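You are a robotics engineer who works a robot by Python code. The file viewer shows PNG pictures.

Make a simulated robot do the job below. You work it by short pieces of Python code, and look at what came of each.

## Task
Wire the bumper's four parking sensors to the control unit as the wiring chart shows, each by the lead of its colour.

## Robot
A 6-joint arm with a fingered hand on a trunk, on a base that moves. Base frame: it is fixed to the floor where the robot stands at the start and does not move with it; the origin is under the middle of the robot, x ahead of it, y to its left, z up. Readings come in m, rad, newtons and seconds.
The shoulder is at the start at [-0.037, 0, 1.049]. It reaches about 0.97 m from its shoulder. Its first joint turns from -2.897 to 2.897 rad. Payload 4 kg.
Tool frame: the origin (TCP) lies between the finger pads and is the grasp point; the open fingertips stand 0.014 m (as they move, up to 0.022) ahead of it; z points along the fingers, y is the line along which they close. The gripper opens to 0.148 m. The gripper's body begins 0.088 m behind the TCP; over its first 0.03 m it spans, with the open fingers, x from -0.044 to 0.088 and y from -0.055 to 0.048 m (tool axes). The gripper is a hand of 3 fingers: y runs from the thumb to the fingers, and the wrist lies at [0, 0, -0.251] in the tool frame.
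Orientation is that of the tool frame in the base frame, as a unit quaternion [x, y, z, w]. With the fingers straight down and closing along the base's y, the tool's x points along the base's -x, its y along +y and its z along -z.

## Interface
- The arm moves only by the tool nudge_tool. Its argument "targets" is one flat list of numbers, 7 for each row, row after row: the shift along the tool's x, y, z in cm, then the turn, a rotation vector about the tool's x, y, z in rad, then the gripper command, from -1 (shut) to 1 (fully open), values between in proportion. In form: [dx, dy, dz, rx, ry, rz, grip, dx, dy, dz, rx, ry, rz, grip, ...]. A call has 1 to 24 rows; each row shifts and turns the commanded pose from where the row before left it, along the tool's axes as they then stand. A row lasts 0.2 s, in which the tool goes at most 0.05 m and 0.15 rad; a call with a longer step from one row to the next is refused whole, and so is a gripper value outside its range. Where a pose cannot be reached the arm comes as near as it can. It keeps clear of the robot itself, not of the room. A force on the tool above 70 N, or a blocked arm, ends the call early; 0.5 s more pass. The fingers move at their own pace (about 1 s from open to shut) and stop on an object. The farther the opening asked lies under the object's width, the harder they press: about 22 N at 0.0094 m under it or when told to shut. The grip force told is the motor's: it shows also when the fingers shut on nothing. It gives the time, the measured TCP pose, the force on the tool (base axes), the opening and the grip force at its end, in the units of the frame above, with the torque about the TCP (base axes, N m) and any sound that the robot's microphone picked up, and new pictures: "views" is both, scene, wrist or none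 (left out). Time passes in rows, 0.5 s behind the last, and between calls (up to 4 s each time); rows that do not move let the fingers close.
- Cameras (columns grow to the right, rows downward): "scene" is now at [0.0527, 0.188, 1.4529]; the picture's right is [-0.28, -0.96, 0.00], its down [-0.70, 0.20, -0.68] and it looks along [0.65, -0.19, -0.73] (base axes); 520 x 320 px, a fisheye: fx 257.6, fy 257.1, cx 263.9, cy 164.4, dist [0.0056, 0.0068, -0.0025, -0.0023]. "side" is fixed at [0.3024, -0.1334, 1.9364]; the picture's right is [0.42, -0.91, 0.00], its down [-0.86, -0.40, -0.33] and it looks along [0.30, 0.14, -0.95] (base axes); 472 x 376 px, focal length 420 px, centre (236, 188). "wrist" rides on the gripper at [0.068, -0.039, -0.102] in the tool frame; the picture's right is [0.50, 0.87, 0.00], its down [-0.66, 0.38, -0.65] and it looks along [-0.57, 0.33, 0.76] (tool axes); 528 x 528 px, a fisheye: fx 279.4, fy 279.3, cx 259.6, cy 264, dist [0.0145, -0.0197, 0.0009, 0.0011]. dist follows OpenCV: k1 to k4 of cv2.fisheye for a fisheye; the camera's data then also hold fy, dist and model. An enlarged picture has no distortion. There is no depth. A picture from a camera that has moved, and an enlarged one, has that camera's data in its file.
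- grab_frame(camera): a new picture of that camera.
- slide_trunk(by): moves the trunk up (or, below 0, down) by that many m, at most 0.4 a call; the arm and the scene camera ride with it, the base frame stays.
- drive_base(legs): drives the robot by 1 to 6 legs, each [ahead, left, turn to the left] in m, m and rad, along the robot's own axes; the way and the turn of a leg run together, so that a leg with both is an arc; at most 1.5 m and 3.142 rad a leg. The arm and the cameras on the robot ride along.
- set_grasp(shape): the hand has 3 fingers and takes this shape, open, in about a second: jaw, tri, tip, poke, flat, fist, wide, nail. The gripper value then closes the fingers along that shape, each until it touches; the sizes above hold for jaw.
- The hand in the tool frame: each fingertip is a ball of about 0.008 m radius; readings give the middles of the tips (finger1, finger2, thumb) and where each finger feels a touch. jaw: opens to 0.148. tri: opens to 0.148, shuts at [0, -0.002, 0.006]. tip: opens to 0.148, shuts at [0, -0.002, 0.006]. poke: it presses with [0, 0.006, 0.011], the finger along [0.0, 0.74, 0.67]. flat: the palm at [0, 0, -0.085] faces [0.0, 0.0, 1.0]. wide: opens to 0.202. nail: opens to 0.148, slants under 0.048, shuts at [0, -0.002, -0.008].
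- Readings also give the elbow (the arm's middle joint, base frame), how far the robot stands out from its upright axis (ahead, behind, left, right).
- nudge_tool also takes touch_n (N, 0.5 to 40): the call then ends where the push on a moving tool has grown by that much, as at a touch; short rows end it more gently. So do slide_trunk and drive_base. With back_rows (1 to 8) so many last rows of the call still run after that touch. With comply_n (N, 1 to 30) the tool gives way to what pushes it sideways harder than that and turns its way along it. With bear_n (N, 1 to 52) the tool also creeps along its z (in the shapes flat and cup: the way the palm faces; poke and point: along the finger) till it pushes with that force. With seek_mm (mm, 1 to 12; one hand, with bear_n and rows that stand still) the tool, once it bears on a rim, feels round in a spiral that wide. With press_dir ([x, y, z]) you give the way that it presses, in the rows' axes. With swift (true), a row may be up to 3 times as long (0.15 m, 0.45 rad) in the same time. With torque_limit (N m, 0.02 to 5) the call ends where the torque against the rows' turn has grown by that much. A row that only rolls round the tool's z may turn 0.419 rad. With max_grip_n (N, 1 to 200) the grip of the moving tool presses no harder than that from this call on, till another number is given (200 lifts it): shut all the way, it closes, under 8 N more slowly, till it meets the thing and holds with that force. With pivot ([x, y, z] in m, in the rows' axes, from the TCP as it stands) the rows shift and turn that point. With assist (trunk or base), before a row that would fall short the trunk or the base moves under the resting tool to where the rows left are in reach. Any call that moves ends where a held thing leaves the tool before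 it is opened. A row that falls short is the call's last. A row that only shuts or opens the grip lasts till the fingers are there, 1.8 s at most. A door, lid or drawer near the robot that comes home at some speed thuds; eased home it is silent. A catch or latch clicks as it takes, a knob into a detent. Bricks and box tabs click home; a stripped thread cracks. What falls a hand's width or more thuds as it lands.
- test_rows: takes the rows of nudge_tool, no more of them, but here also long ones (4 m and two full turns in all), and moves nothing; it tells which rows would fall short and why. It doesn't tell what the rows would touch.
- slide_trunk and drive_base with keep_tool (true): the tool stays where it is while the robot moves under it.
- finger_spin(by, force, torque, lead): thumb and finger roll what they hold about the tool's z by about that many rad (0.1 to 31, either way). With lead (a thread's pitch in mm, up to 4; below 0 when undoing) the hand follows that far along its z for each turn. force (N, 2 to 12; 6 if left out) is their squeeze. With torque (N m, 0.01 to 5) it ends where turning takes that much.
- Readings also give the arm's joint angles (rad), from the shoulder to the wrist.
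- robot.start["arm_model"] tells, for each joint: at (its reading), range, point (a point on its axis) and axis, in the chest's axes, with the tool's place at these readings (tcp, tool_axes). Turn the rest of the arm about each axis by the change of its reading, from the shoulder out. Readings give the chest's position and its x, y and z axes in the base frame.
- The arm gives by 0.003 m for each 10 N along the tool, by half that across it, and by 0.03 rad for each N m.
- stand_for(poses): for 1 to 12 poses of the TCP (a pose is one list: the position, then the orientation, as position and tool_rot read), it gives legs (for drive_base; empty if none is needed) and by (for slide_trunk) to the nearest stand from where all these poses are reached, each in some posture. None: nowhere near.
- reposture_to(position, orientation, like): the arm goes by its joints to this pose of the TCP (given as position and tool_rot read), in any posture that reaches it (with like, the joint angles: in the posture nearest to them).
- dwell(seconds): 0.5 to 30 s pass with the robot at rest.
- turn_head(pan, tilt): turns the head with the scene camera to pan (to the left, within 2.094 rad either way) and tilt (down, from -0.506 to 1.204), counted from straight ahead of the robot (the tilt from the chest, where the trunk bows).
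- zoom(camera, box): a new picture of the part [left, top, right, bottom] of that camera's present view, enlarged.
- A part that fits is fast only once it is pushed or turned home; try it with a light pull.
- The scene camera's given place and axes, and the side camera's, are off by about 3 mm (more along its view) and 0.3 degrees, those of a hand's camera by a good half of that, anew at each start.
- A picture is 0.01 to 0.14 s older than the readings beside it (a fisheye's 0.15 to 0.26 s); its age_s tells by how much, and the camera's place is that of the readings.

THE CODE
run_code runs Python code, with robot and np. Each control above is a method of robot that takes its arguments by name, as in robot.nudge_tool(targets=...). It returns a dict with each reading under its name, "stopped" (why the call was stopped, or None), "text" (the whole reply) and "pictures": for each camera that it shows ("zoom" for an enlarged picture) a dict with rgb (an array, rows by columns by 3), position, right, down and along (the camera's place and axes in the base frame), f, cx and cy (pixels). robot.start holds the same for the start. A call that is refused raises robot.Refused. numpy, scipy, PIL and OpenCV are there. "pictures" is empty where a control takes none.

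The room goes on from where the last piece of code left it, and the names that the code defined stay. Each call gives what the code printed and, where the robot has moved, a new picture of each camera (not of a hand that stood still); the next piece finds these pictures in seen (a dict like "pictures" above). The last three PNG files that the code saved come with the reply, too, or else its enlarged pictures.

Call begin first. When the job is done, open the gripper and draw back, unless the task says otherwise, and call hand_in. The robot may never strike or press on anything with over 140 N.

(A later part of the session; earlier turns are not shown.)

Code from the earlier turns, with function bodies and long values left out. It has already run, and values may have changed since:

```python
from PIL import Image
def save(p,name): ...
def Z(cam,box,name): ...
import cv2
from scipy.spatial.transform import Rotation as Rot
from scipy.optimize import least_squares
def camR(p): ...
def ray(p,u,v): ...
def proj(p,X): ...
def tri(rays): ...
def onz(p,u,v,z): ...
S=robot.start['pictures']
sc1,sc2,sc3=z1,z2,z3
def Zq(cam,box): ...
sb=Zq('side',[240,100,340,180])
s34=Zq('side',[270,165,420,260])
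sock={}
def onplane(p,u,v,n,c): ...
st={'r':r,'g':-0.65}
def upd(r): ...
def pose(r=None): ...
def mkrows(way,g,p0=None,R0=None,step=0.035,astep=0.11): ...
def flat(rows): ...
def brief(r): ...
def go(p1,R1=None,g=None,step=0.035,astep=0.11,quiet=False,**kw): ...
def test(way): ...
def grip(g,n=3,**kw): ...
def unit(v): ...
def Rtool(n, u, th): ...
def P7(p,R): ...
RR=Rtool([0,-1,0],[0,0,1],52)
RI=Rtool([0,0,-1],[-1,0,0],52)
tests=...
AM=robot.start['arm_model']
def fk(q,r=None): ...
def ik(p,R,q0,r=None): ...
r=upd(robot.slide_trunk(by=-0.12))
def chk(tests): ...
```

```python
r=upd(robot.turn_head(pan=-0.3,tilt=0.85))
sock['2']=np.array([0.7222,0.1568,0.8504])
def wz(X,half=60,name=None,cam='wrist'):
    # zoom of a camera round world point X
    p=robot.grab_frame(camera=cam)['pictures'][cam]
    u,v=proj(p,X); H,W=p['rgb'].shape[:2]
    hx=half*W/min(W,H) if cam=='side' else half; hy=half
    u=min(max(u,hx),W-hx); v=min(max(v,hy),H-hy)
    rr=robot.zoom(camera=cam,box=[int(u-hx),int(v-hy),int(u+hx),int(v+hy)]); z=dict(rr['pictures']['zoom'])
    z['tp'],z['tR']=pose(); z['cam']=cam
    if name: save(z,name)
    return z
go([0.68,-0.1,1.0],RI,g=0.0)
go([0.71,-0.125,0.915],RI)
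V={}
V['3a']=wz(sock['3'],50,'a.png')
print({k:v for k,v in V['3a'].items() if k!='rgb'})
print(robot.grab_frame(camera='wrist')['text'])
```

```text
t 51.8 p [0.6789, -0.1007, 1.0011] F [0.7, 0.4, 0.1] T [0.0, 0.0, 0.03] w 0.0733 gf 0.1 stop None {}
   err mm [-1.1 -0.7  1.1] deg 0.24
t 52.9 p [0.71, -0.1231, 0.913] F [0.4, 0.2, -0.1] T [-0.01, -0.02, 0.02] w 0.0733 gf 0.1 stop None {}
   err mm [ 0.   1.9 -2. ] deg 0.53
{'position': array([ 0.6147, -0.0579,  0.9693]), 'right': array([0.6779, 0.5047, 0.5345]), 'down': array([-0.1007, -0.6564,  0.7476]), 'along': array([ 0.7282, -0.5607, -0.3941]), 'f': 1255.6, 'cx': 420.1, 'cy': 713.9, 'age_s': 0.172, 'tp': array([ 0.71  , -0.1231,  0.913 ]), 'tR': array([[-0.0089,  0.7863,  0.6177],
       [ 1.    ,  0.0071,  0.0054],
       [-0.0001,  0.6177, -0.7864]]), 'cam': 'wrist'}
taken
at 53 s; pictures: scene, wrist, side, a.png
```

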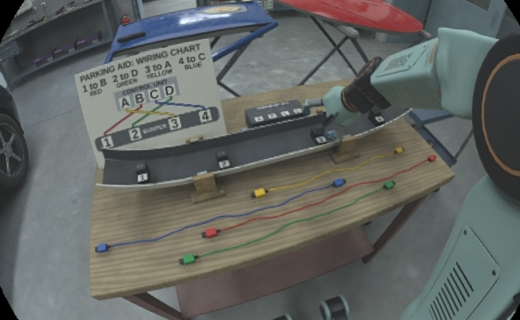

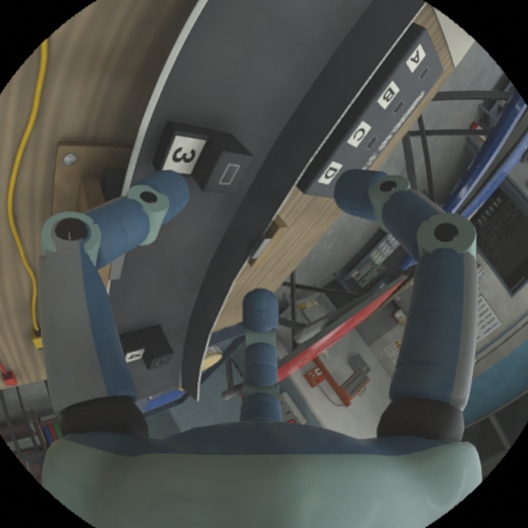

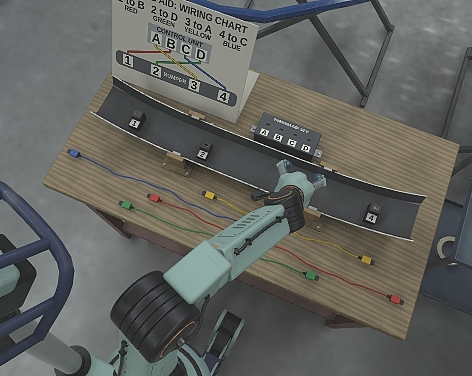

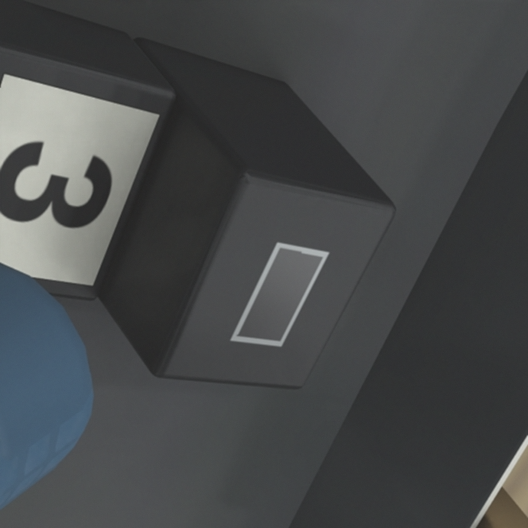

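```python
views=[]
def snap(names):
    for n in names:
        p=robot.grab_frame(camera='wrist')['pictures']['wrist']
        u,v=proj(p,sock[n])
        if np.hypot(u-260,v-264)>215 or v>400: continue
        z=wz(sock[n],45); z['n']=n; views.append(z)
snap(['3'])
Rv=Rtool([0,0,-1],[-1,0,0],85); Rv2=Rtool([0,0,-1],[0,-1,0],100); Rv3=Rtool([0,0,-1],[-0.7,0.7,0],85)
go([0.71,-0.13,0.96],RI,quiet=True)
go([0.835,-0.085,0.93],RI,quiet=True); snap(['C','D'])
go([0.835,0.0,0.93],RI,quiet=True); snap(['A','B'])
go([0.82,-0.02,0.93],Rv,quiet=True); snap(['A','B'])
go([0.82,-0.1,0.93],Rv,quiet=True); snap(['C','D'])
go([0.80,-0.1,0.94],Rv2,quiet=True)
go([0.86,-0.09,0.92],Rv2,quiet=True); snap(['B','C','D'])
go([0.86,-0.03,0.92],Rv2,quiet=True); snap(['A','B'])
go([0.80,-0.1,0.96],Rv2,quiet=True)
r=go([0.735,-0.125,0.925],Rv2); snap(['3'])
r=go([0.725,-0.125,0.925],Rv); snap(['3'])
def sheet(vs,name,cols=6,s=220):
    ims=[cv2.resize(np.asarray(z.get('dbg',z['rgb'])),(s,s),interpolation=cv2.INTER_AREA) for z in vs]
    while len(ims)%cols: ims.append(np.zeros((s,s,3),np.uint8))
    Image.fromarray(np.vstack([np.hstack(ims[i:i+cols]) for i in range(0,len(ims),cols)])).save(name)
sheet(views,'a.png'); print([z['n'] for z in views])
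```

```text
t 65.1 p [0.8136, -0.0955, 0.9429] F [-0.8, -0.1, -0.2] T [0.0, -0.02, 0.01] w 0.0733 gf 0.1 stop None {}
   err mm [78.6 29.5 17.9] deg 0.48
t 65.8 p [0.8107, -0.0976, 0.9435] F [-0.2, 0.1, 0.8] T [0.01, 0.0, 0.0] w 0.0733 gf 0.0 stop None {}
   err mm [85.7 27.4 18.5] deg 88.02
['3', 'C', 'D', 'A', 'B', 'A', 'B', 'C', 'D', 'B', 'C', 'D', 'A', 'B', '3', '3']
at 66 s; pictures: scene, wrist, side, a.png
```

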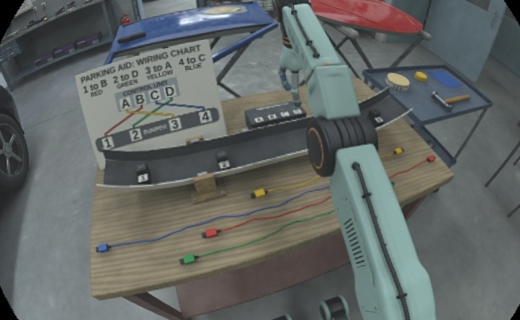

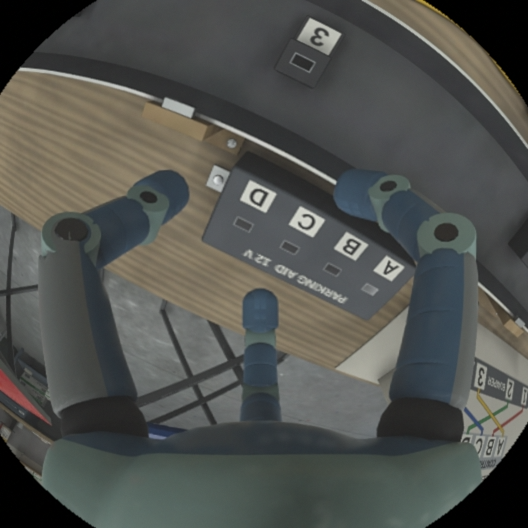

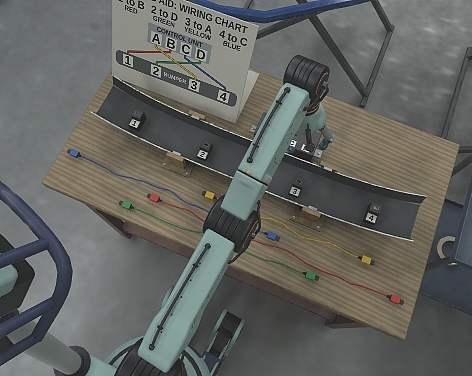

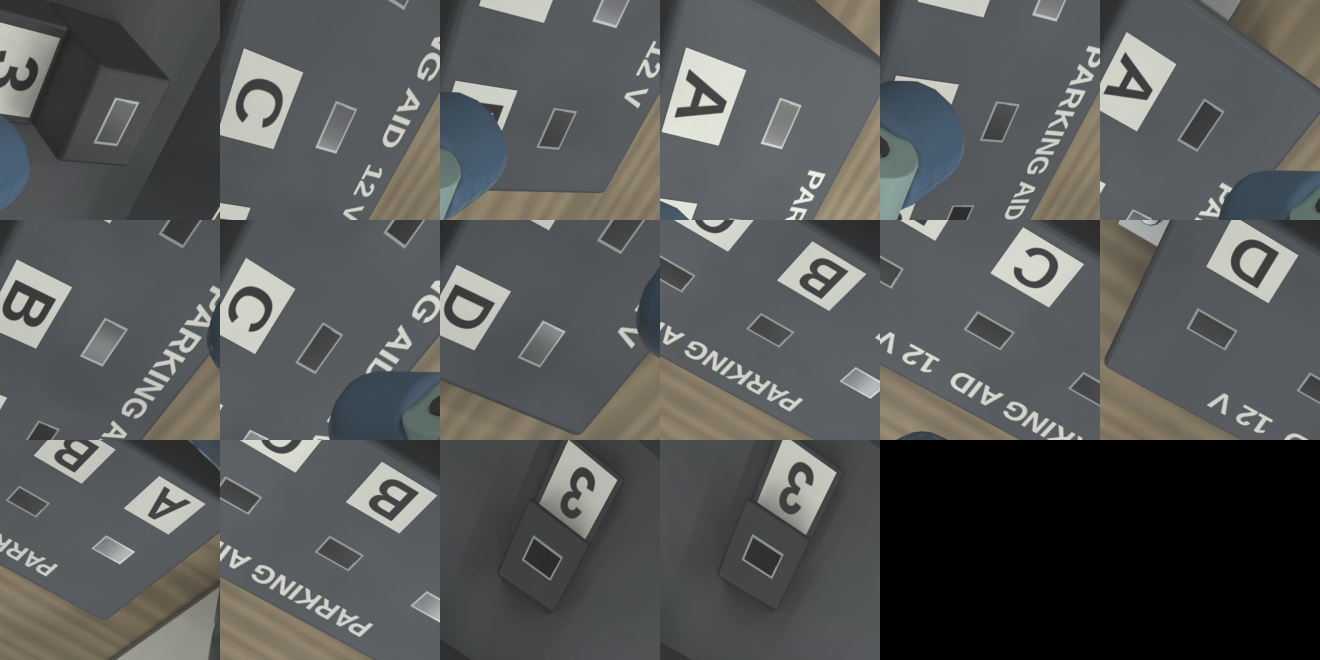

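```python
print(r['text']); print(r.keys())
print(test([([0.735,-0.125,0.95],Rv2)]))
print(test([([0.735,-0.125,0.95],Rv)]))
for z in views: print(z['n'],z['tp'])
```

```text
t: 65.8
position: [0.8107, -0.0976, 0.9435]
tool_rot: [0.026, 0.996, -0.085, -0.005]
wrist_force: [-0.2, 0.1, 0.8]
wrist_torque: [0.01, 0.0, 0.0]
width: 0.0733
grasp_force: 0.0
shape: tip
fingertips: [[0.0384, 0.0216, 0.0064], [-0.0393, 0.0216, 0.0065], [-0.0001, -0.0451, 0.006]]
joint angles: [0.091, 0.962, 0.0, 0.045, -0.161, 1.906, -1.663]
elbow: [0.5024, -0.0314, 1.0397]
out of reach, approached as far as the arm can: row 1 (row 1: joint 3 at its end (1 is at the shoulder); short by 0.005 m and 0.052 rad)
joints allow a turn about the tool's z of: [4.538, -1.222]
trunk travel left (down, up): [-0.086, 0.231]
robot x, y, heading: [0.171, 0.0024, 0.0]
stands out: [0.712, 0.317, 0.353, 0.26]
chest position: [0.1129, 0.0005, 0.9403]
chest axes: [[0.975, -0.0016, -0.2222], [0.0017, 1.0, 0.0], [0.2222, -0.0003, 0.975]]
head pan, tilt: [-0.302, 0.85]
dict_keys(['stopped', 'text', 't', 'position', 'tool_rot', 'wrist_force', 'wrist_torque', 'width', 'grasp_force', 'shape', 'fingertips', 'joint angles', 'elbow', 'out of reach, approached as far as the arm can', "joints allow a turn about the tool's z of", 'trunk travel left (down, up)', 'robot x, y, heading', 'stands out', 'chest position', 'chest axes', 'head pan, tilt', 'pictures'])
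would fall short: row 1 (row 1: joint 3 at its end (1 is at the shoulder); short by 0.08 m and 0.052 rad; another posture of the arm reaches the last pose; with assist the robot looks for a place from which the rows are in reach)
fingertips at the last pose, as now bent (base frame): [[0.695, -0.106, 0.94], [0.773, -0.107, 0.94], [0.734, -0.173, 0.951]]
would fall short: row 1, 2 (row 1: joint 3 at its end (1 is at the shoulder); short by 0.038 m and 0.716 rad; another posture of the arm reaches the last pose; with assist the robot looks for a place from which the rows are in reach)
fingertips at the last pose, as now bent (base frame): [[0.756, -0.088, 0.946], [0.756, -0.166, 0.945], [0.689, -0.127, 0.94]]
3 [ 0.71   -0.1231  0.913 ]
C [ 0.8338 -0.0879  0.9297]
D [ 0.8338 -0.0879  0.9297]
A [0.8343 0.0008 0.9309]
B [0.8343 0.0008 0.9309]
A [ 0.8225 -0.0198  0.9295]
B [ 0.8225 -0.0198  0.9295]
C [ 0.818  -0.0995  0.9284]
D [ 0.818  -0.0995  0.9284]
B [ 0.8182 -0.0973  0.9361]
C [ 0.8182 -0.0973  0.9361]
D [ 0.8182 -0.0973  0.9361]
A [ 0.8191 -0.0947  0.9355]
B [ 0.8191 -0.0947  0.9355]
3 [ 0.8136 -0.0955  0.9429]
3 [ 0.8107 -0.0976  0.9435]
at 66 s; pictures: scene, wrist, side
```

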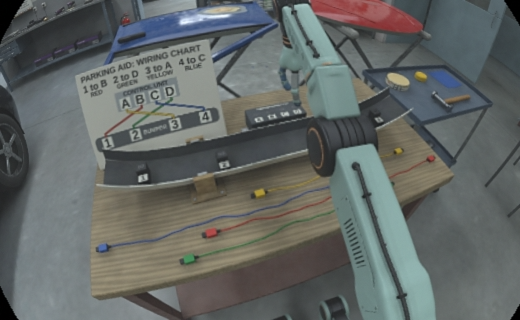

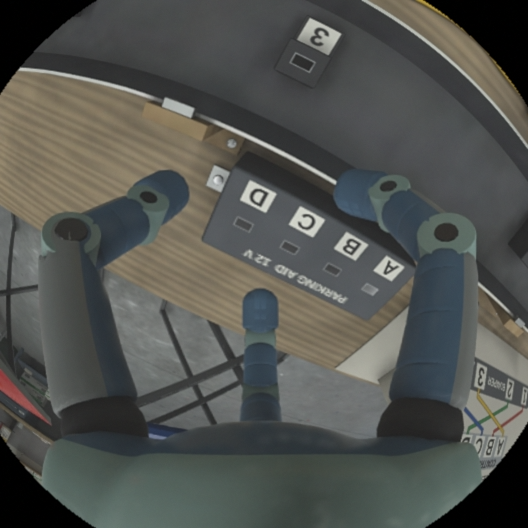

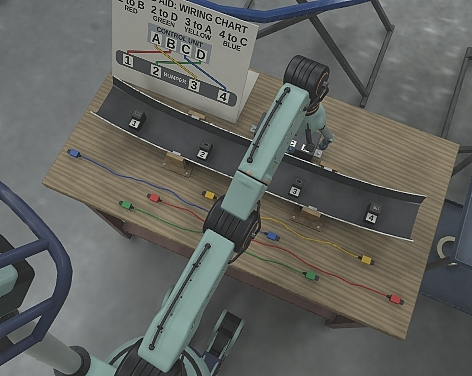

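```python
q0=np.array(st['r']['joint angles'])
pt=np.array([0.70,-0.12,1.0]); Rt=Rtool([0,0,-1],[0,-1,0],92)
q1,e=ik(pt,Rt,[0.1,0.3,0,1.2,-0.1,1.3,-1.6]); print(q1,e)
for s in np.linspace(0,1,6): print(fk(q0+(q1-q0)*s)[0])
def short(r): return [ (k,v) for k,v in r.items() if 'reach' in k]
def go(p1,R1=None,g=None,step=0.035,astep=0.11,quiet=False,**kw):
    if g is None: g=st['g']
    st['g']=g
    if R1 is None: R1=pose()[1]
    rows=mkrows([(p1,R1)],g,step=step,astep=astep)
    # own check of the elbow
    q=np.array(st['r']['joint angles']); p0,R0=pose(); rv=Rot.from_matrix(R0.T@R1).as_rotvec(); n=max(1,len(rows)//2)
    for s in np.arange(1,n+1)/n:
        q,e=ik(p0+(np.array(p1)-p0)*s,R0@Rot.from_rotvec(rv*s).as_matrix(),q)
        if e>0.002 or q[3]<0.5: raise RuntimeError('near the reach limit %s %s'%(q,e))
    for i in range(0,len(rows),24):
        r=upd(robot.nudge_tool(targets=flat(rows[i:i+24]),**kw))
        if short(r): print(r['text']); raise RuntimeError('short')
        if r['stopped']: break
    p,R=pose()
    if not quiet or r['stopped']: brief(r); print('   err mm',(p-np.array(p1))*1000,'deg',np.degrees(Rot.from_matrix(R@R1.T).magnitude()).round(2),'q',r['joint angles'])
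    if r['stopped'] and 'touch_n' not in kw: raise RuntimeError('stopped')
    return r
v=P7(pt,Rt)
r=upd(robot.reposture_to(position=v[:3],orientation=v[3:],like=[float(x) for x in q1])); print(r['text'])
```

```text
[ 0.2298  0.3091  0.      1.1158  0.0167  1.4905 -1.7978] 1.8521370486938965e-08
[ 0.8105 -0.098   0.9435]
[ 0.8037 -0.1075  0.9624]
[ 0.7887 -0.1146  0.978 ]
[ 0.766  -0.1193  0.9897]
[ 0.7362 -0.1211  0.9972]
[ 0.7  -0.12  1.  ]
t: 67.9
position: [0.7003, -0.1204, 1.0004]
tool_rot: [0.001, 1.0, -0.017, -0.001]
wrist_force: [-0.9, 0.2, -0.2]
wrist_torque: [0.01, 0.02, 0.03]
width: 0.0733
grasp_force: 0.1
shape: tip
fingertips: [[0.0384, 0.0216, 0.0064], [-0.0393, 0.0216, 0.0065], [-0.0001, -0.0451, 0.006]]
joint angles: [0.229, 0.307, 0.0, 1.121, 0.016, 1.487, -1.796]
elbow: [0.3605, -0.034, 1.2368]
trunk travel left (down, up): [-0.086, 0.231]
robot x, y, heading: [0.171, 0.0024, 0.0]
stands out: [0.599, 0.317, 0.353, 0.26]
chest position: [0.1138, 0.0005, 0.9397]
chest axes: [[0.9751, -0.0016, -0.2218], [0.0017, 1.0, 0.0], [0.2218, -0.0004, 0.9751]]
head pan, tilt: [-0.302, 0.85]
at 68 s; pictures: scene, wrist, side
```

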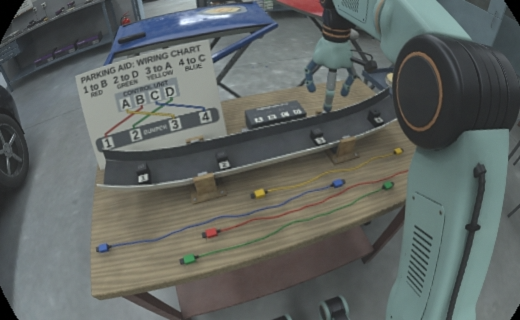

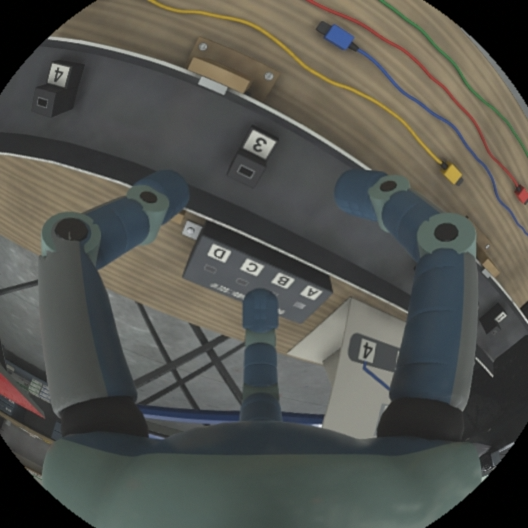

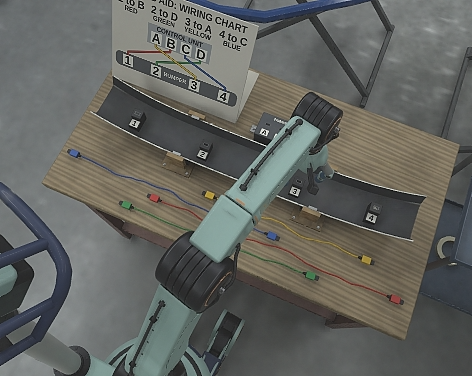

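```python
Rv2=Rtool([0,0,-1],[-0.3,-1,0],85); Rv4=Rtool([0,0,-1],[-1,0.3,0],70)
go([0.72,-0.125,0.925],Rv2,quiet=True); snap(['3'])
go([0.69,-0.25,0.98],Rv2,quiet=True)
go([0.72,-0.335,0.955],Rv2,quiet=True); snap(['4'])
go([0.72,-0.335,0.955],Rv4,quiet=True); snap(['4'])
go([0.72,-0.335,0.945],RI,quiet=True); snap(['4'])
go([0.69,-0.25,0.98],Rv4,quiet=True)
go([0.715,-0.125,0.925],Rv4,quiet=True); snap(['3'])
go([0.68,0.0,0.96],Rv4,quiet=True)
go([0.705,0.157,0.925],Rv4,quiet=True); snap(['2'])
go([0.705,0.157,0.925],Rv2,quiet=True); snap(['2'])
go([0.68,0.26,0.98],Rv2,quiet=True)
go([0.70,0.365,0.955],Rv2,quiet=True); snap(['1'])
go([0.70,0.365,0.955],Rv4,quiet=True); snap(['1'])
go([0.70,0.365,0.945],RI); snap(['1'])
sheet(views[16:],'a.png',cols=5,s=264); print([z['n'] for z in views[16:]])
```

```text
Traceback (most recent call last):
  File "code17", line 5, in <module>
    go([0.72,-0.335,0.955],Rv2,quiet=True); snap(['4'])
    ~~^^^^^^^^^^^^^^^^^^^^^^^^^^^^^^^^^^^^
  File "code16", line 16, in go
    if e>0.002 or q[3]<0.5: raise RuntimeError('near the reach limit %s %s'%(q,e))
                            ^^^^^^^^^^^^^^^^^^^^^^^^^^^^^^^^^^^^^^^^^^^^^^^^^^^^^^
RuntimeError: near the reach limit [ 0.6244  0.8899  0.      0.2107  0.2252  1.8724 -1.8291] 0.0023260598245058695
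at 70 s; pictures: scene, wrist, side, 142_zoom.png
```

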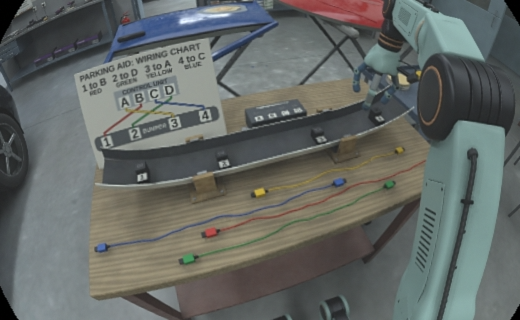

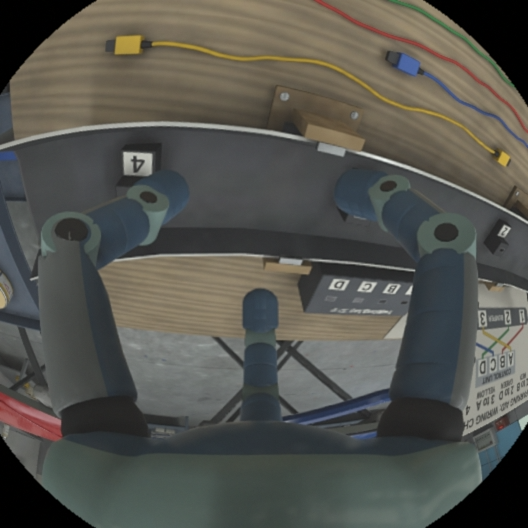

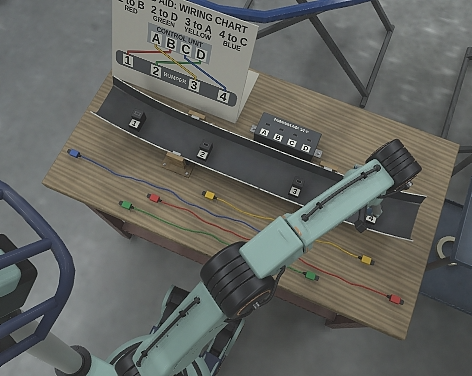

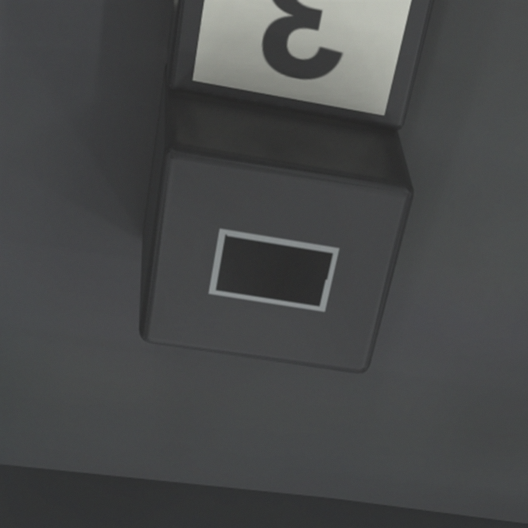

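```python
def Rzt(z,thumb):
    z=unit(z); y=-np.array(thumb,float); y=unit(y-z*(z@y)); return np.array([np.cross(y,z),y,z]).T
Ra=Rzt([0.25,-0.3,-1],[-0.3,-1,0]); Rb=Rzt([0.25,0.3,-1],[0.1,-1,0])
go([0.69,-0.25,0.98],Ra,quiet=True)
go([0.715,-0.325,0.955],Ra,quiet=True); snap(['4'])
go([0.72,-0.335,0.945],RI,quiet=True); snap(['4'])
go([0.72,-0.335,0.955],Rv4,quiet=True); snap(['4'])
go([0.69,-0.25,0.98],Rv4,quiet=True)
go([0.715,-0.125,0.925],Rv4,quiet=True); snap(['3'])
go([0.68,0.0,0.96],Rv4,quiet=True)
go([0.705,0.157,0.925],Rv4,quiet=True); snap(['2'])
go([0.705,0.157,0.925],Rv2,quiet=True); snap(['2'])
go([0.705,0.15,0.925],Rb,quiet=True); snap(['2'])
go([0.68,0.26,0.98],Rb,quiet=True)
go([0.70,0.355,0.955],Rb,quiet=True); snap(['1'])
go([0.70,0.365,0.945],RI); snap(['1'])
go([0.70,0.36,0.945],Rzt([0.3,0.4,-1],[-1,0,0])); snap(['1'])
sheet(views[16:],'a.png',cols=5,s=264); print([z['n'] for z in views[16:]])
```

```text
t 92.9 p [0.7, 0.3664, 0.9455] F [0.3, -0.7, 0.2] T [0.05, 0.0, 0.02] w 0.0734 gf 0.1 stop None {}
   err mm [0.  1.4 0.5] deg 0.22 q [-0.82, 0.33, 0.0, 1.475, -0.864, 0.846, 1.253]
t 94.4 p [0.7011, 0.3604, 0.9442] F [0.4, 0.0, -0.4] T [0.02, 0.05, 0.0] w 0.0734 gf 0.1 stop None {}
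   err mm [ 1.1  0.4 -0.8] deg 0.24 q [-0.569, 0.319, 0.0, 1.356, 0.075, 0.845, 0.543]
['3', '4', '4', '4', '3', '2', '2', '2', '1', '1', '1']
at 94 s; pictures: scene, wrist, side, a.png
```

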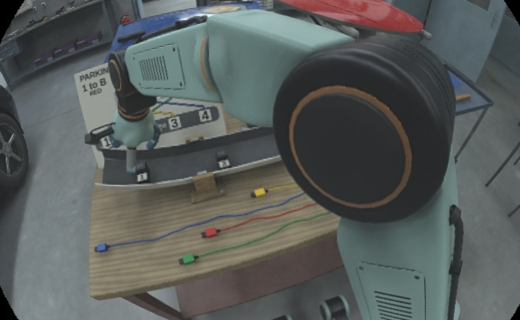

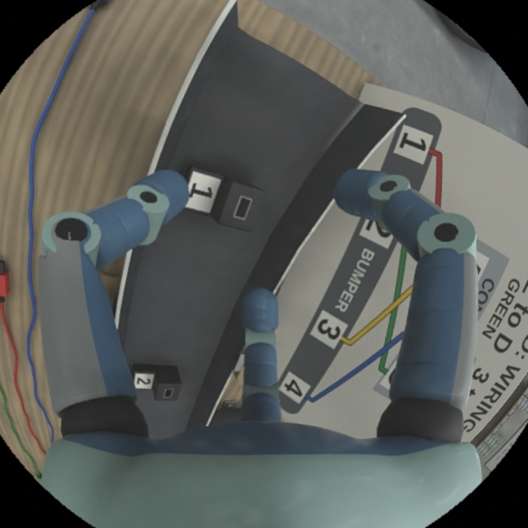

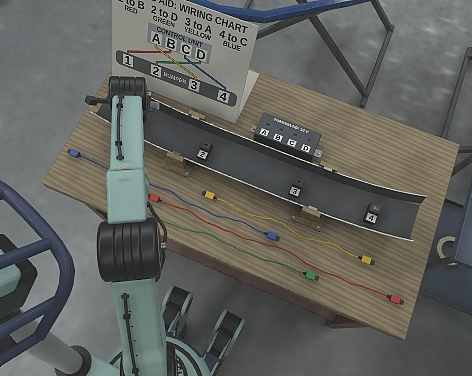

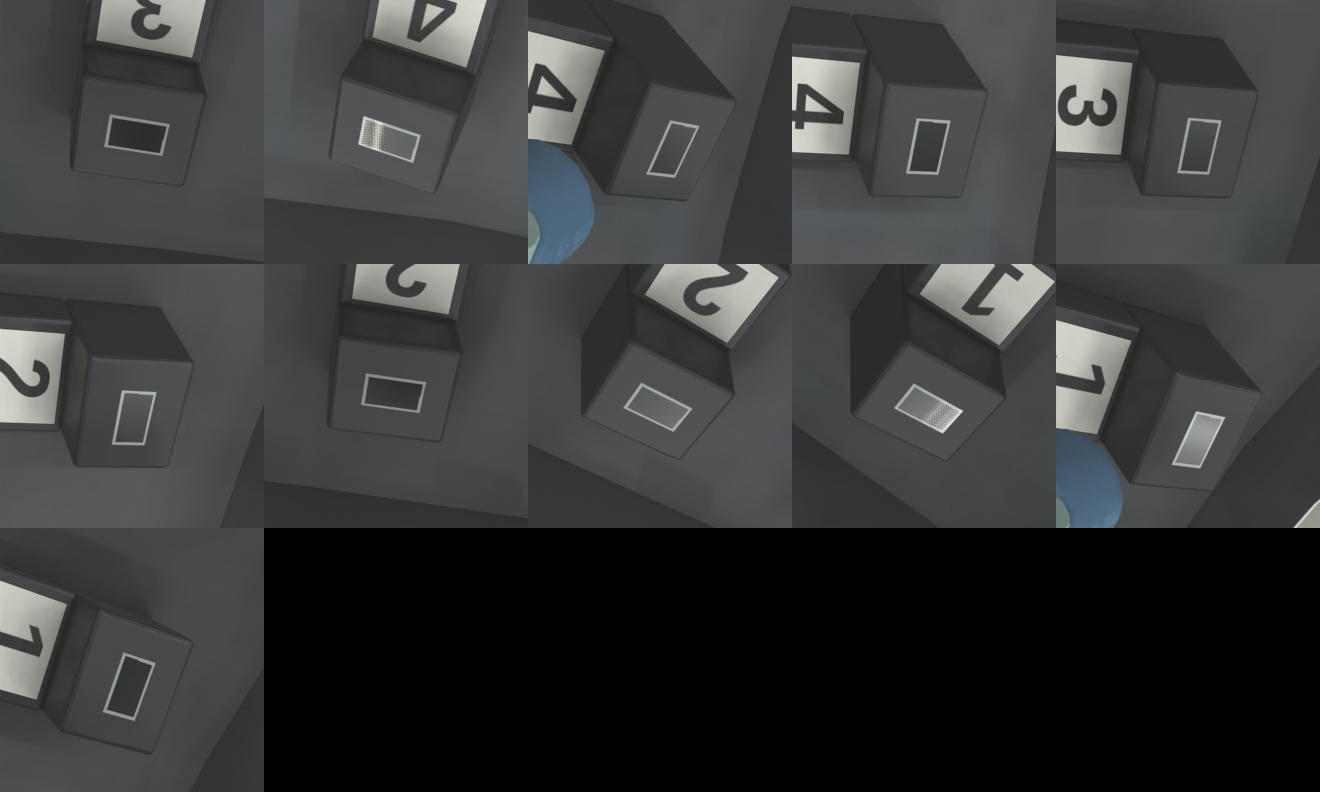

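```python
def quad(z,uv):
    g=cv2.GaussianBlur(cv2.cvtColor(np.asarray(z['rgb']),cv2.COLOR_RGB2GRAY).astype(np.float32),(0,0),1.0)
    u,v=int(uv[0]),int(uv[1]); bg=np.median(g[max(v-70,0):v+70,max(u-70,0):u+70])
    m=(g>bg+22).astype(np.uint8)
    n,lab,stt,cen=cv2.connectedComponentsWithStats(m)
    c=[(np.linalg.norm(cen[i]-uv),i) for i in range(1,n) if 300<stt[i,4]<12000]
    i=min(c)[1]
    cnt=max(cv2.findContours((lab==i).astype(np.uint8),cv2.RETR_EXTERNAL,cv2.CHAIN_APPROX_NONE)[0],key=len)
    h=cv2.convexHull(cnt)
    for eps in np.arange(2,20,1.):
        ap=cv2.approxPolyDP(h,eps,True)
        if len(ap)==4: break
    ap=ap[:,0].astype(float); P=cnt[:,0].astype(float); L=[]
    for k in range(4):
        a,b=ap[k],ap[(k+1)%4]; d=unit(b-a); t=(P-a)@d; s=np.abs((P-a)@np.array([-d[1],d[0]])); Ln=np.linalg.norm(b-a)
        Q=P[(t>0.12*Ln)&(t<0.88*Ln)&(s<4)]; mu=Q.mean(0); dd=np.linalg.svd(Q-mu)[2][0]; nn=np.array([-dd[1],dd[0]]); L.append((nn,nn@mu))
    return np.array([np.linalg.solve([L[k-1][0],L[k][0]],[L[k-1][1],L[k][1]]) for k in range(4)])+0.5
yaw0=np.radians(2.0)
SG=np.array([[1,1],[1,-1],[-1,-1],[-1,1]])
def rim(c,R,a=0.0042,b=0.0072): return np.array([c+R@np.array([s[0]*a,s[1]*b,0]) for s in SG])
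for z in views:
    q=quad(z,proj(z,sock[z['n']])); pr=np.array([proj(z,X) for X in rim(sock[z['n']],Rot.from_euler('z',yaw0).as_matrix())]); pr+=q.mean(0)-pr.mean(0)
    z['q']=np.array([q[np.argmin(np.linalg.norm(q-x,axis=1))] for x in pr])
names=['A','B','C','D','1','2','3','4']
def corr(z,he):
    y=dict(z); R=z['tR']; D=R@Rot.from_rotvec(he[3:]).as_matrix()@R.T
    y['position']=np.array(z['position'])+R@he[:3]
    for k in ['right','down','along']: y[k]=D@np.array(z[k])
    return y
def unpack(x):
    he=x[:6]; ab=x[6:8]; sp={n:(x[8+6*i:11+6*i],Rot.from_rotvec(x[11+6*i:14+6*i]).as_matrix()) for i,n in enumerate(names)}
    return he,ab,sp,x[56:].reshape(-1,2)
def res(x):
    he,ab,sp,off=unpack(x); out=[]
    for z,o in zip(views,off):
        y=corr(z,he); out.append((np.array([proj(y,X) for X in rim(*sp[z['n']],*ab)])+o-z['q']).ravel()/0.6); out.append(o/5)
    out.append(he[:3]/0.002); out.append(he[3:]/0.004)
    return np.concatenate(out)
x0=np.r_[np.zeros(6),0.0042,0.0072,np.concatenate([np.r_[sock[n],0,0,yaw0] for n in names]),np.zeros(2*len(views))]
s=least_squares(res,x0,x_scale='jac'); HE,ab,SP,off=unpack(s.x)
print('he',HE,'ab',ab*2,'rms',np.sqrt(np.mean(s.fun**2)))
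for n in names: print(n,SP[n][0],Rot.from_matrix(SP[n][1]).as_euler('xyz',degrees=True))
print(off.round(1).T)
```

```text
he [-0.0026  0.001   0.003   0.0025 -0.002   0.0015] ab [0.0087 0.0147] rms 0.6746518962597587
A [0.8526 0.0215 0.8542] [0.5267 0.0073 1.7758]
B [ 0.8544 -0.0207  0.8538] [ 0.2197 -0.063   1.6917]
C [ 0.8555 -0.0639  0.854 ] [-0.6332 -0.2528  1.3885]
D [ 0.8568 -0.1062  0.854 ] [-0.3828  0.0395  1.514 ]
1 [0.7142 0.3641 0.885 ] [ 0.926  -0.7037  1.6001]
2 [0.7208 0.1534 0.8545] [-0.264  -1.1251  2.1031]
3 [ 0.729  -0.1256  0.8538] [-0.1817 -0.487   1.5486]
4 [ 0.7353 -0.3362  0.8847] [ 0.1093 -0.4663  1.5843]
[[ -6.7   1.5  -0.1   4.3   3.6  -2.3  -5.4  -3.6  -4.4  -5.8  -0.1   2.5   8.7  12.1  -3.1  -2.4  -0.9  -3.4  -2.2  -1.4  11.4  -1.2   1.9  -4.8
    3.6   0.2  -3.3]
 [ -3.4   1.5   2.8  -5.5  -5.7   6.3   6.9   3.3   3.8  -2.1   1.    1.8   2.8   2.1   2.   -3.1  -2.5   2.1  -4.2  -1.6   0.5  -4.2 -15.6   7.9
    3.6   3.1  -1.9]]
at 94 s; pictures: none, as the robot has not moved
```

```python
for n in names: sock[n]=SP[n][0].copy()
YAW=np.radians(1.65); EX=np.array([np.cos(YAW),np.sin(YAW),0]); EY=np.array([-np.sin(YAW),np.cos(YAW),0]); EZ=np.array([0,0,1.])
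go([0.62,0.2,1.0],Rzt([0.2,0,-1],[-0.5,-1,0]),quiet=True)
go([0.58,-0.2,0.98],Rzt([0.1,-0.3,-1],[0,-1,0]),quiet=True)
yR=np.array([0.616,-0.371,0.805])
go([0.595,-0.36,0.88],Rzt([0.2,-0.2,-1],[0,-1,0]))
pv=[wz(yR,45,'a.png')]
go([0.605,-0.36,0.87],RR)
pv.append(wz(yR,45,'b.png'))
```

```text
t 101.8 p [0.5926, -0.3589, 0.8825] F [0.3, -0.6, -0.3] T [0.01, 0.01, 0.0] w 0.0734 gf 0.1 stop None {}
   err mm [-2.4  1.1  2.5] deg 0.43 q [0.726, 0.237, 0.0, 1.658, 0.168, 0.808, -2.342]
t 103.6 p [0.6057, -0.3586, 0.8692] F [-0.5, -0.3, 0.1] T [0.02, 0.02, 0.0] w 0.0734 gf 0.1 stop None {}
   err mm [ 0.7  1.4 -0.8] deg 0.38 q [0.358, 0.295, 0.0, 1.831, -1.169, 0.853, -1.068]
at 104 s; pictures: scene, wrist, side, a.png, b.png
```

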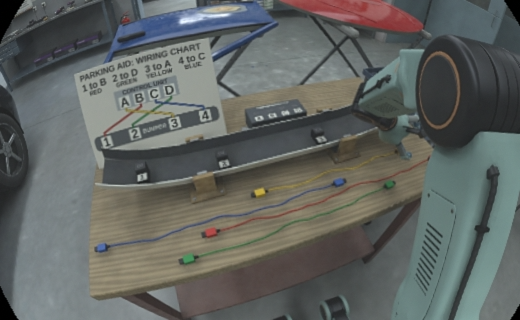

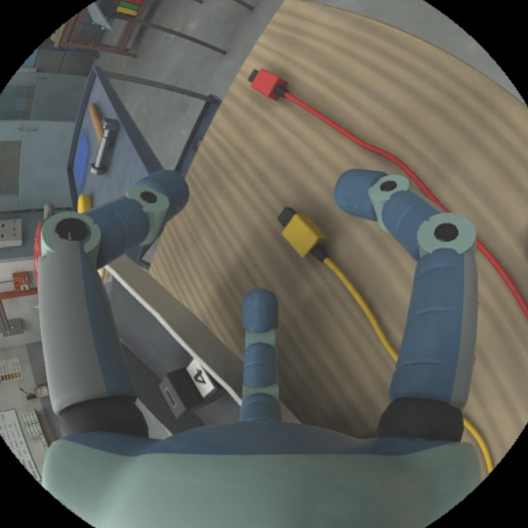

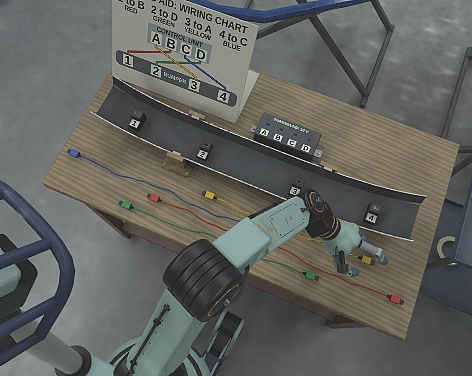

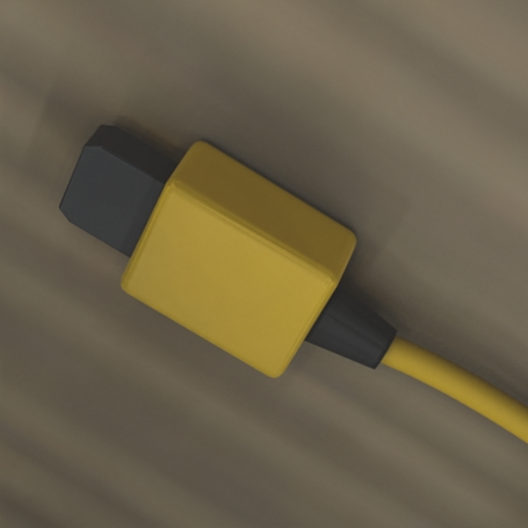

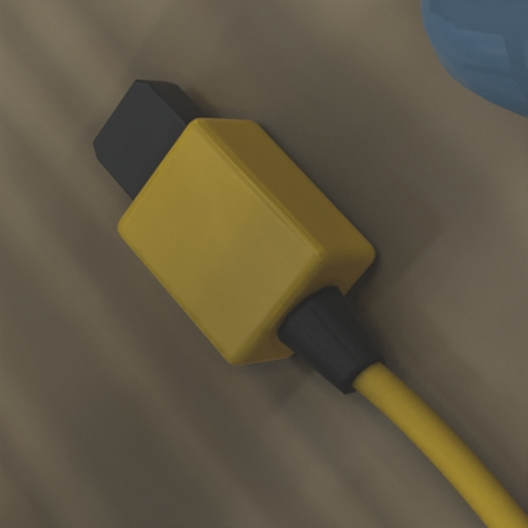

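```python
# plug frame: x = nose direction, z = top normal, y = z cross x ; origin body centre
obs=[{(1,-1,1):(171,180),(1,1,1):(119,287),(-1,1,1):(275,381),(-1,-1,1):(333,280),(1,-1,-1):(197,138),(-1,-1,-1):(360,235)},
     {(1,-1,1):(196,117),(1,1,1):(115,228),(-1,1,1):(232,367),(-1,-1,1):(322,251),(1,-1,-1):(253,120),(-1,-1,-1):(378,255)}]
cv_=[corr(z,HE) for z in pv]
def f(x):
    R=Rot.from_rotvec(x[3:6]).as_matrix(); o=[]
    for z,ob in zip(cv_,obs):
        for k,uv in ob.items(): o+=list(proj(z,x[:3]+R@(np.array(k)*x[6:9]/2))-uv)
    return o
s=least_squares(f,np.r_[yR,0,0,-1.57,0.023,0.018,0.013],x_scale='jac'); print(s.x,Rot.from_rotvec(s.x[3:6]).as_euler('xyz',degrees=True),np.round(s.fun,1))
pc=s.x[:3]; pR=Rot.from_rotvec(s.x[3:6]).as_matrix()
for a,b in [((84,146),(137,80)),((58,210),(93,146)),((103,124),(176,82)),((389,350),(365,375))]:
    X,e=tri([ray(cv_[0],*a),ray(cv_[1],*b)]); print(pR.T@(X-pc),e)
# bumper near edge from the side and scene pictures at the start
def edge_pts(pa,uvs,pb,poly):
    out=[]
    for uv in uvs:
        best=None
        for zz in np.arange(0.79,0.95,0.001):
            X=onz(pa,*uv,zz); w=proj(pb,X); P=np.array(poly,float)
            d=min(np.linalg.norm(w-(P[i]+np.clip((w-P[i])@(P[i+1]-P[i])/np.sum((P[i+1]-P[i])**2),0,1)*(P[i+1]-P[i]))) for i in range(len(P)-1))
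            if best is None or d<best[0]: best=(d,X)
        out.append(best[1])
    return np.array(out)
print('near',edge_pts(s34,[(0,128),(110,175),(200,207),(300,238),(400,264),(448,275)],sc2,[(-100,290),(0,267),(70,252),(140,229),(200,203),(260,172),(316,138)]))
print('near mid',edge_pts(s34,[(0,128),(60,154)],sc1,[(110,457),(300,418),(520,366)]))
print('far',edge_pts(sb,[(0,170),(200,250),(400,333)],sc1,[(0,320),(200,281),(400,238),(520,210)]))
print('bracket',tri([ray(s34,102,170),ray(sc2,7,258)]),tri([ray(s34,152,235),ray(sc2,73,312)]))
```

```text
[ 0.6163 -0.3755  0.8063  0.0201  0.0057 -1.5302  0.0232  0.0173  0.0117] [  0.5478   0.9379 -87.6741] [ 2.  -5.1  3.5 -2.9  4.4 -3.6  6.8 -3.7  6.2 -3.7  2.5 -3.  -5.5  1.3 -4.   2.6 -5.   0.3 -4.4  4.9 -4.6  3.3 -5.2 -0.4]
[ 0.0227 -0.0052  0.0036] [0.0007815904553329552, 0.0007815904553331309]
[0.0228 0.0051 0.0032] [0.0006590956086622294, 0.0006590956086622247]
[ 0.0226 -0.0054 -0.0033] [0.0011704895709585981, 0.001170489570958588]
[-0.0223 -0.0002 -0.    ] [0.0005133535205068143, 0.0005133535205068356]
near [[ 0.6641 -0.0661  0.857 ]
 [ 0.6657 -0.1676  0.855 ]
 [ 0.6724 -0.2471  0.853 ]
 [ 0.6781 -0.3302  0.866 ]
 [ 0.6827 -0.4053  0.892 ]
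 [ 0.684  -0.4379  0.909 ]]
near mid [[ 0.6684 -0.0653  0.844 ]
 [ 0.6673 -0.1217  0.848 ]]
far [[ 0.7874  0.081   0.851 ]
 [ 0.7891 -0.0498  0.853 ]
 [ 0.7859 -0.1768  0.862 ]]
bracket (array([ 0.6617, -0.1604,  0.8679]), [0.001229919094839864, 0.0012299190948396725]) (array([ 0.6463, -0.2239,  0.8052]), [0.001227902111519963, 0.0012279021115200238])
at 104 s; pictures: none, as the robot has not moved
```

```python
def gw(w): return w/0.148*2-1
def pickpose(c,n,th,a=-0.005,h=0.0085,r=0.0195,zt=0.800):
    n=unit([n[0],n[1],0]); R=Rtool(n,EZ,th); P=np.array([c[0],c[1],zt+h])+a*n
    return P-R@np.array([0,r/2,0.006]),R
def tips(r=None):
    r=r or st['r']; p,R=pose(r); return np.array([p+R@np.array(t) for t in r['fingertips']])
TH=55
pk,Rk=pickpose(pc,pR[:,0],TH); print(pk)
grip(gw(0.030))
go(pk+[0,0,0.05],Rk,quiet=True)
r=go(pk+[0,0,0.02],Rk,touch_n=3,step=0.01)
print(tips(),(tips()-pc)@pR)
z=wz(pc,60,'a.png'); z=wz(pc+[0.02,0.04,0.03],40,'b.png',cam='side')
```

```text
[ 0.6161 -0.3711  0.8199]
t 107.5 p [0.6166, -0.3715, 0.8389] F [-0.5, 0.5, 0.4] T [0.02, -0.01, 0.0] w 0.0312 gf 0.1 stop None {}
   err mm [ 0.4821 -0.3599 -1.0282] deg 0.14 q [0.358, 0.372, 0.0, 1.845, -1.332, 0.82, -0.916]
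[[ 0.5969 -0.3703  0.8259]
 [ 0.6364 -0.368   0.8276]
 [ 0.6181 -0.3891  0.8542]] [[-0.0062 -0.0189  0.0197]
 [-0.007   0.0206  0.021 ]
 [ 0.013   0.0017  0.0481]]
at 108 s; pictures: scene, wrist, side, a.png, b.png
```

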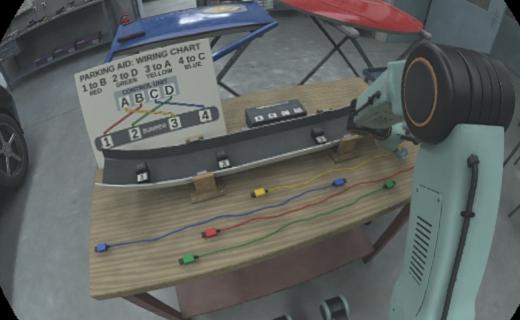

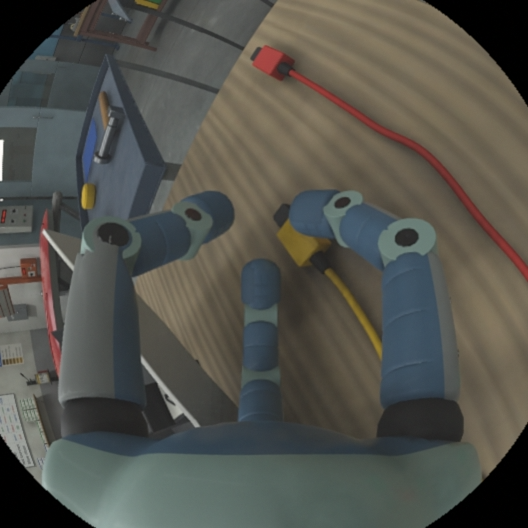

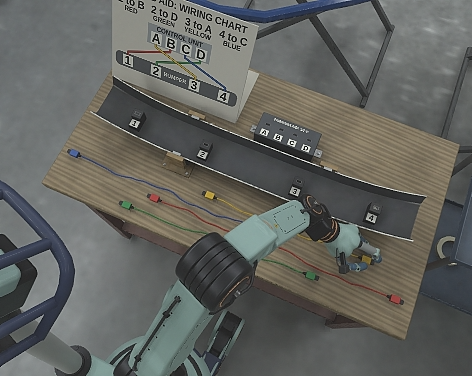

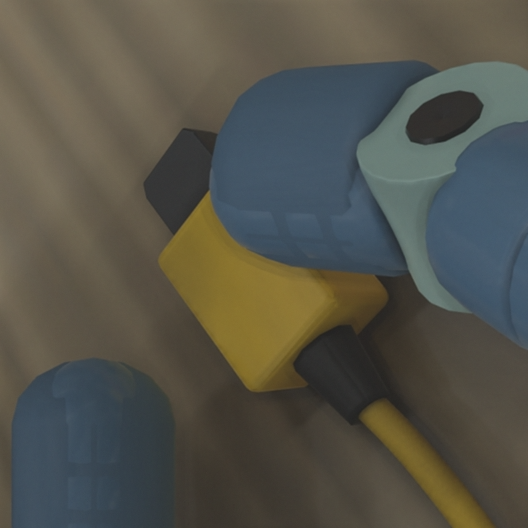

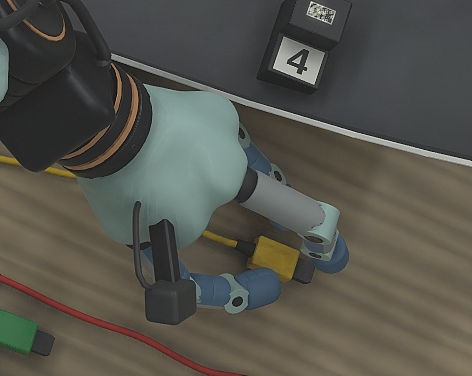

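```python
grip(gw(0.035))
r=go(pk+[-0.0005,0,-0.003],Rk,touch_n=2,step=0.003)
print(r['text'])
print(tips(),(tips()-pc)@pR)
z=wz(pc,60,'a.png'); z=wz(pc,25,'b.png',cam='side')
```

```text
t 110.3 p [0.6153, -0.3691, 0.8231] F [0.1, 0.0, -0.1] T [-0.01, 0.01, -0.01] w 0.0358 gf 0.1 stop stopped in row 8: the force on the tool changed by as much as was asked; the commanded pose now lies on the row's line, as far along as the tool got {'touch': [[0.025, 0.0199, 0.0109], None, None]}
   err mm [-0.3179  2.0401  6.1718] deg 0.14 q [0.353, 0.398, 0.0, 1.859, -1.367, 0.813, -0.862]
t: 110.3
position: [0.6153, -0.3691, 0.8231]
tool_rot: [-0.019, 0.887, -0.462, 0.01]
wrist_force: [0.1, 0.0, -0.1]
wrist_torque: [-0.01, 0.01, -0.01]
width: 0.0358
grasp_force: 0.1
shape: tip
fingertips: [[0.0223, 0.012, 0.0062], [-0.0223, 0.0123, 0.006], [0.0006, -0.0263, 0.0063]]
touch: [[0.025, 0.0199, 0.0109], -, -]
joint angles: [0.353, 0.398, 0.0, 1.859, -1.367, 0.813, -0.862]
elbow: [0.3842, -0.0645, 1.2131]
joints allow a turn about the tool's z of: [3.84, -2.094]
trunk travel left (down, up): [-0.08, 0.236]
robot x, y, heading: [0.171, 0.0024, 0.0]
stands out: [0.504, 0.317, 0.353, 0.399]
chest position: [0.1146, 0.0005, 0.9345]
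chest axes: [[0.9745, -0.0016, -0.2243], [0.0017, 1.0, 0.0], [0.2243, -0.0003, 0.9745]]
head pan, tilt: [-0.302, 0.85]
stopped in row 8: the force on the tool changed by as much as was asked; the commanded pose now lies on the row's line, as far along as the tool got
[[ 0.5929 -0.3683  0.8097]
 [ 0.6375 -0.366   0.8096]
 [ 0.6156 -0.3893  0.841 ]] [[-0.0082 -0.023   0.0035]
 [-0.0086  0.0216  0.0029]
 [ 0.0133 -0.001   0.035 ]]
at 110 s; pictures: scene, wrist, side, a.png, b.png
```

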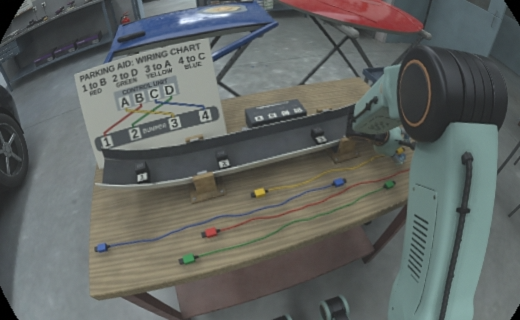

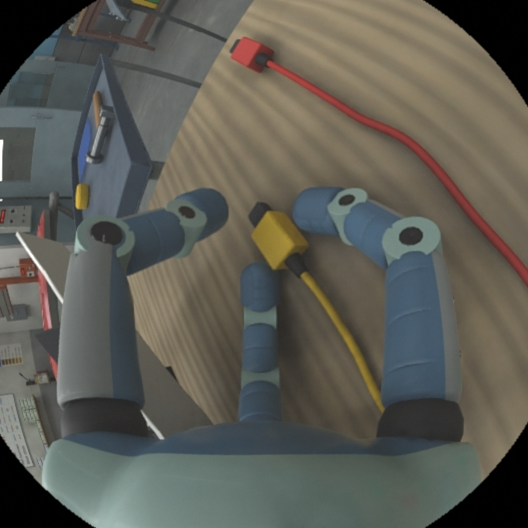

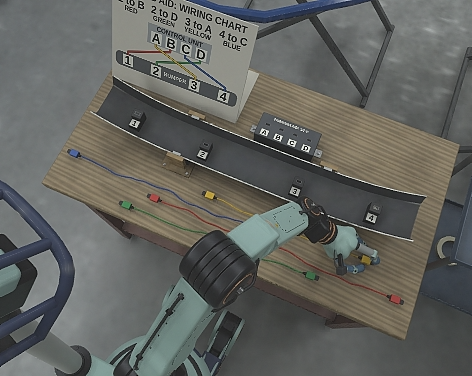

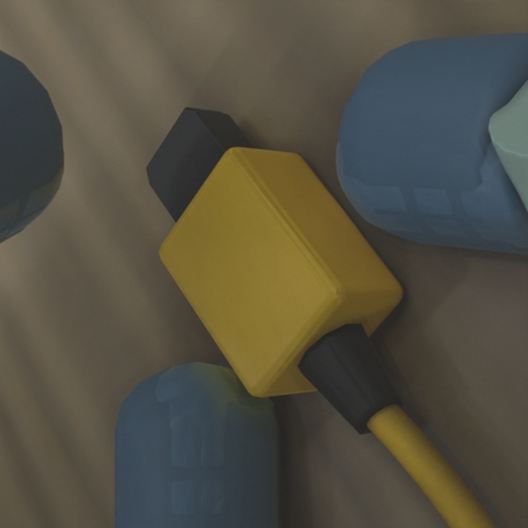

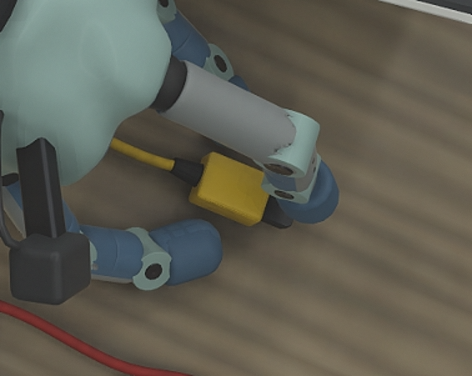

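```python
p,R=pose(); n=pR[:,0]
go(p+n*0.0015+[0.0007,0,0.001],Rk,quiet=True)
r=grip(gw(0.029)); brief(r); print((tips()-pc)@pR)
p,R=pose()
r=go(p+[0,0,-0.005],Rk,touch_n=2,step=0.001); print((tips()-pc)@pR)
p,R=pose()
d=R.T@np.array([0,0,-0.0006])*100
r=upd(robot.nudge_tool(targets=list(d)+[0,0,0,gw(0.025)]+list(d)+[0,0,0,gw(0.021)]+[0,0,0,0,0,0,gw(0.021)]*2)); st['g']=gw(0.021)
brief(r); print(r['fingertips'],(tips()-pc)@pR)
z=wz(pc,60,'a.png'); z=wz(pc,25,'b.png',cam='side')
```

```text
t 111.9 p [0.615, -0.37, 0.8221] F [-0.6, 0.2, 0.7] T [0.01, -0.03, -0.05] w 0.0282 gf 0.1 stop None {}
[[-0.0069 -0.0198  0.0034]
 [-0.0075  0.0185  0.0023]
 [ 0.0117 -0.0004  0.03  ]]
t 113.5 p [0.6156, -0.371, 0.8215] F [-0.3, -0.1, 1.6] T [-0.01, 0.01, 0.01] w 0.0295 gf 0.1 stop stopped in row 5: the force on the tool changed by as much as was asked; the commanded pose now lies on the row's line, as far along as the tool got {'touch': [[0.0219, 0.0182, 0.011], [-0.0222, 0.0182, 0.011], None]}
   err mm [ 0.6 -1.   4.4] deg 0.14 q [0.354, 0.401, 0.0, 1.857, -1.368, 0.812, -0.86]
[[-0.0071 -0.0196  0.0035]
 [-0.006   0.0176  0.0024]
 [ 0.0127  0.0001  0.0294]]
t 115.3 p [0.6157, -0.3705, 0.8195] F [-0.1, 0.1, 0.2] T [-0.03, 0.02, -0.03] w 0.0254 gf 7.6 stop stopped in row 4: the held thing left the tool; the commanded pose is now the measured one {'touch': [[0.0095, 0.006, 0.0048], [-0.0089, 0.0065, 0.005], None]}
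[[0.0148, 0.0062, 0.004], [-0.0145, 0.0057, 0.0034], [0.0004, -0.0131, 0.0022]] [[-0.0053 -0.0151  0.0059]
 [-0.0056  0.0142  0.0064]
 [ 0.004  -0.0006  0.0228]]
at 115 s; pictures: scene, wrist, side, a.png, b.png
```

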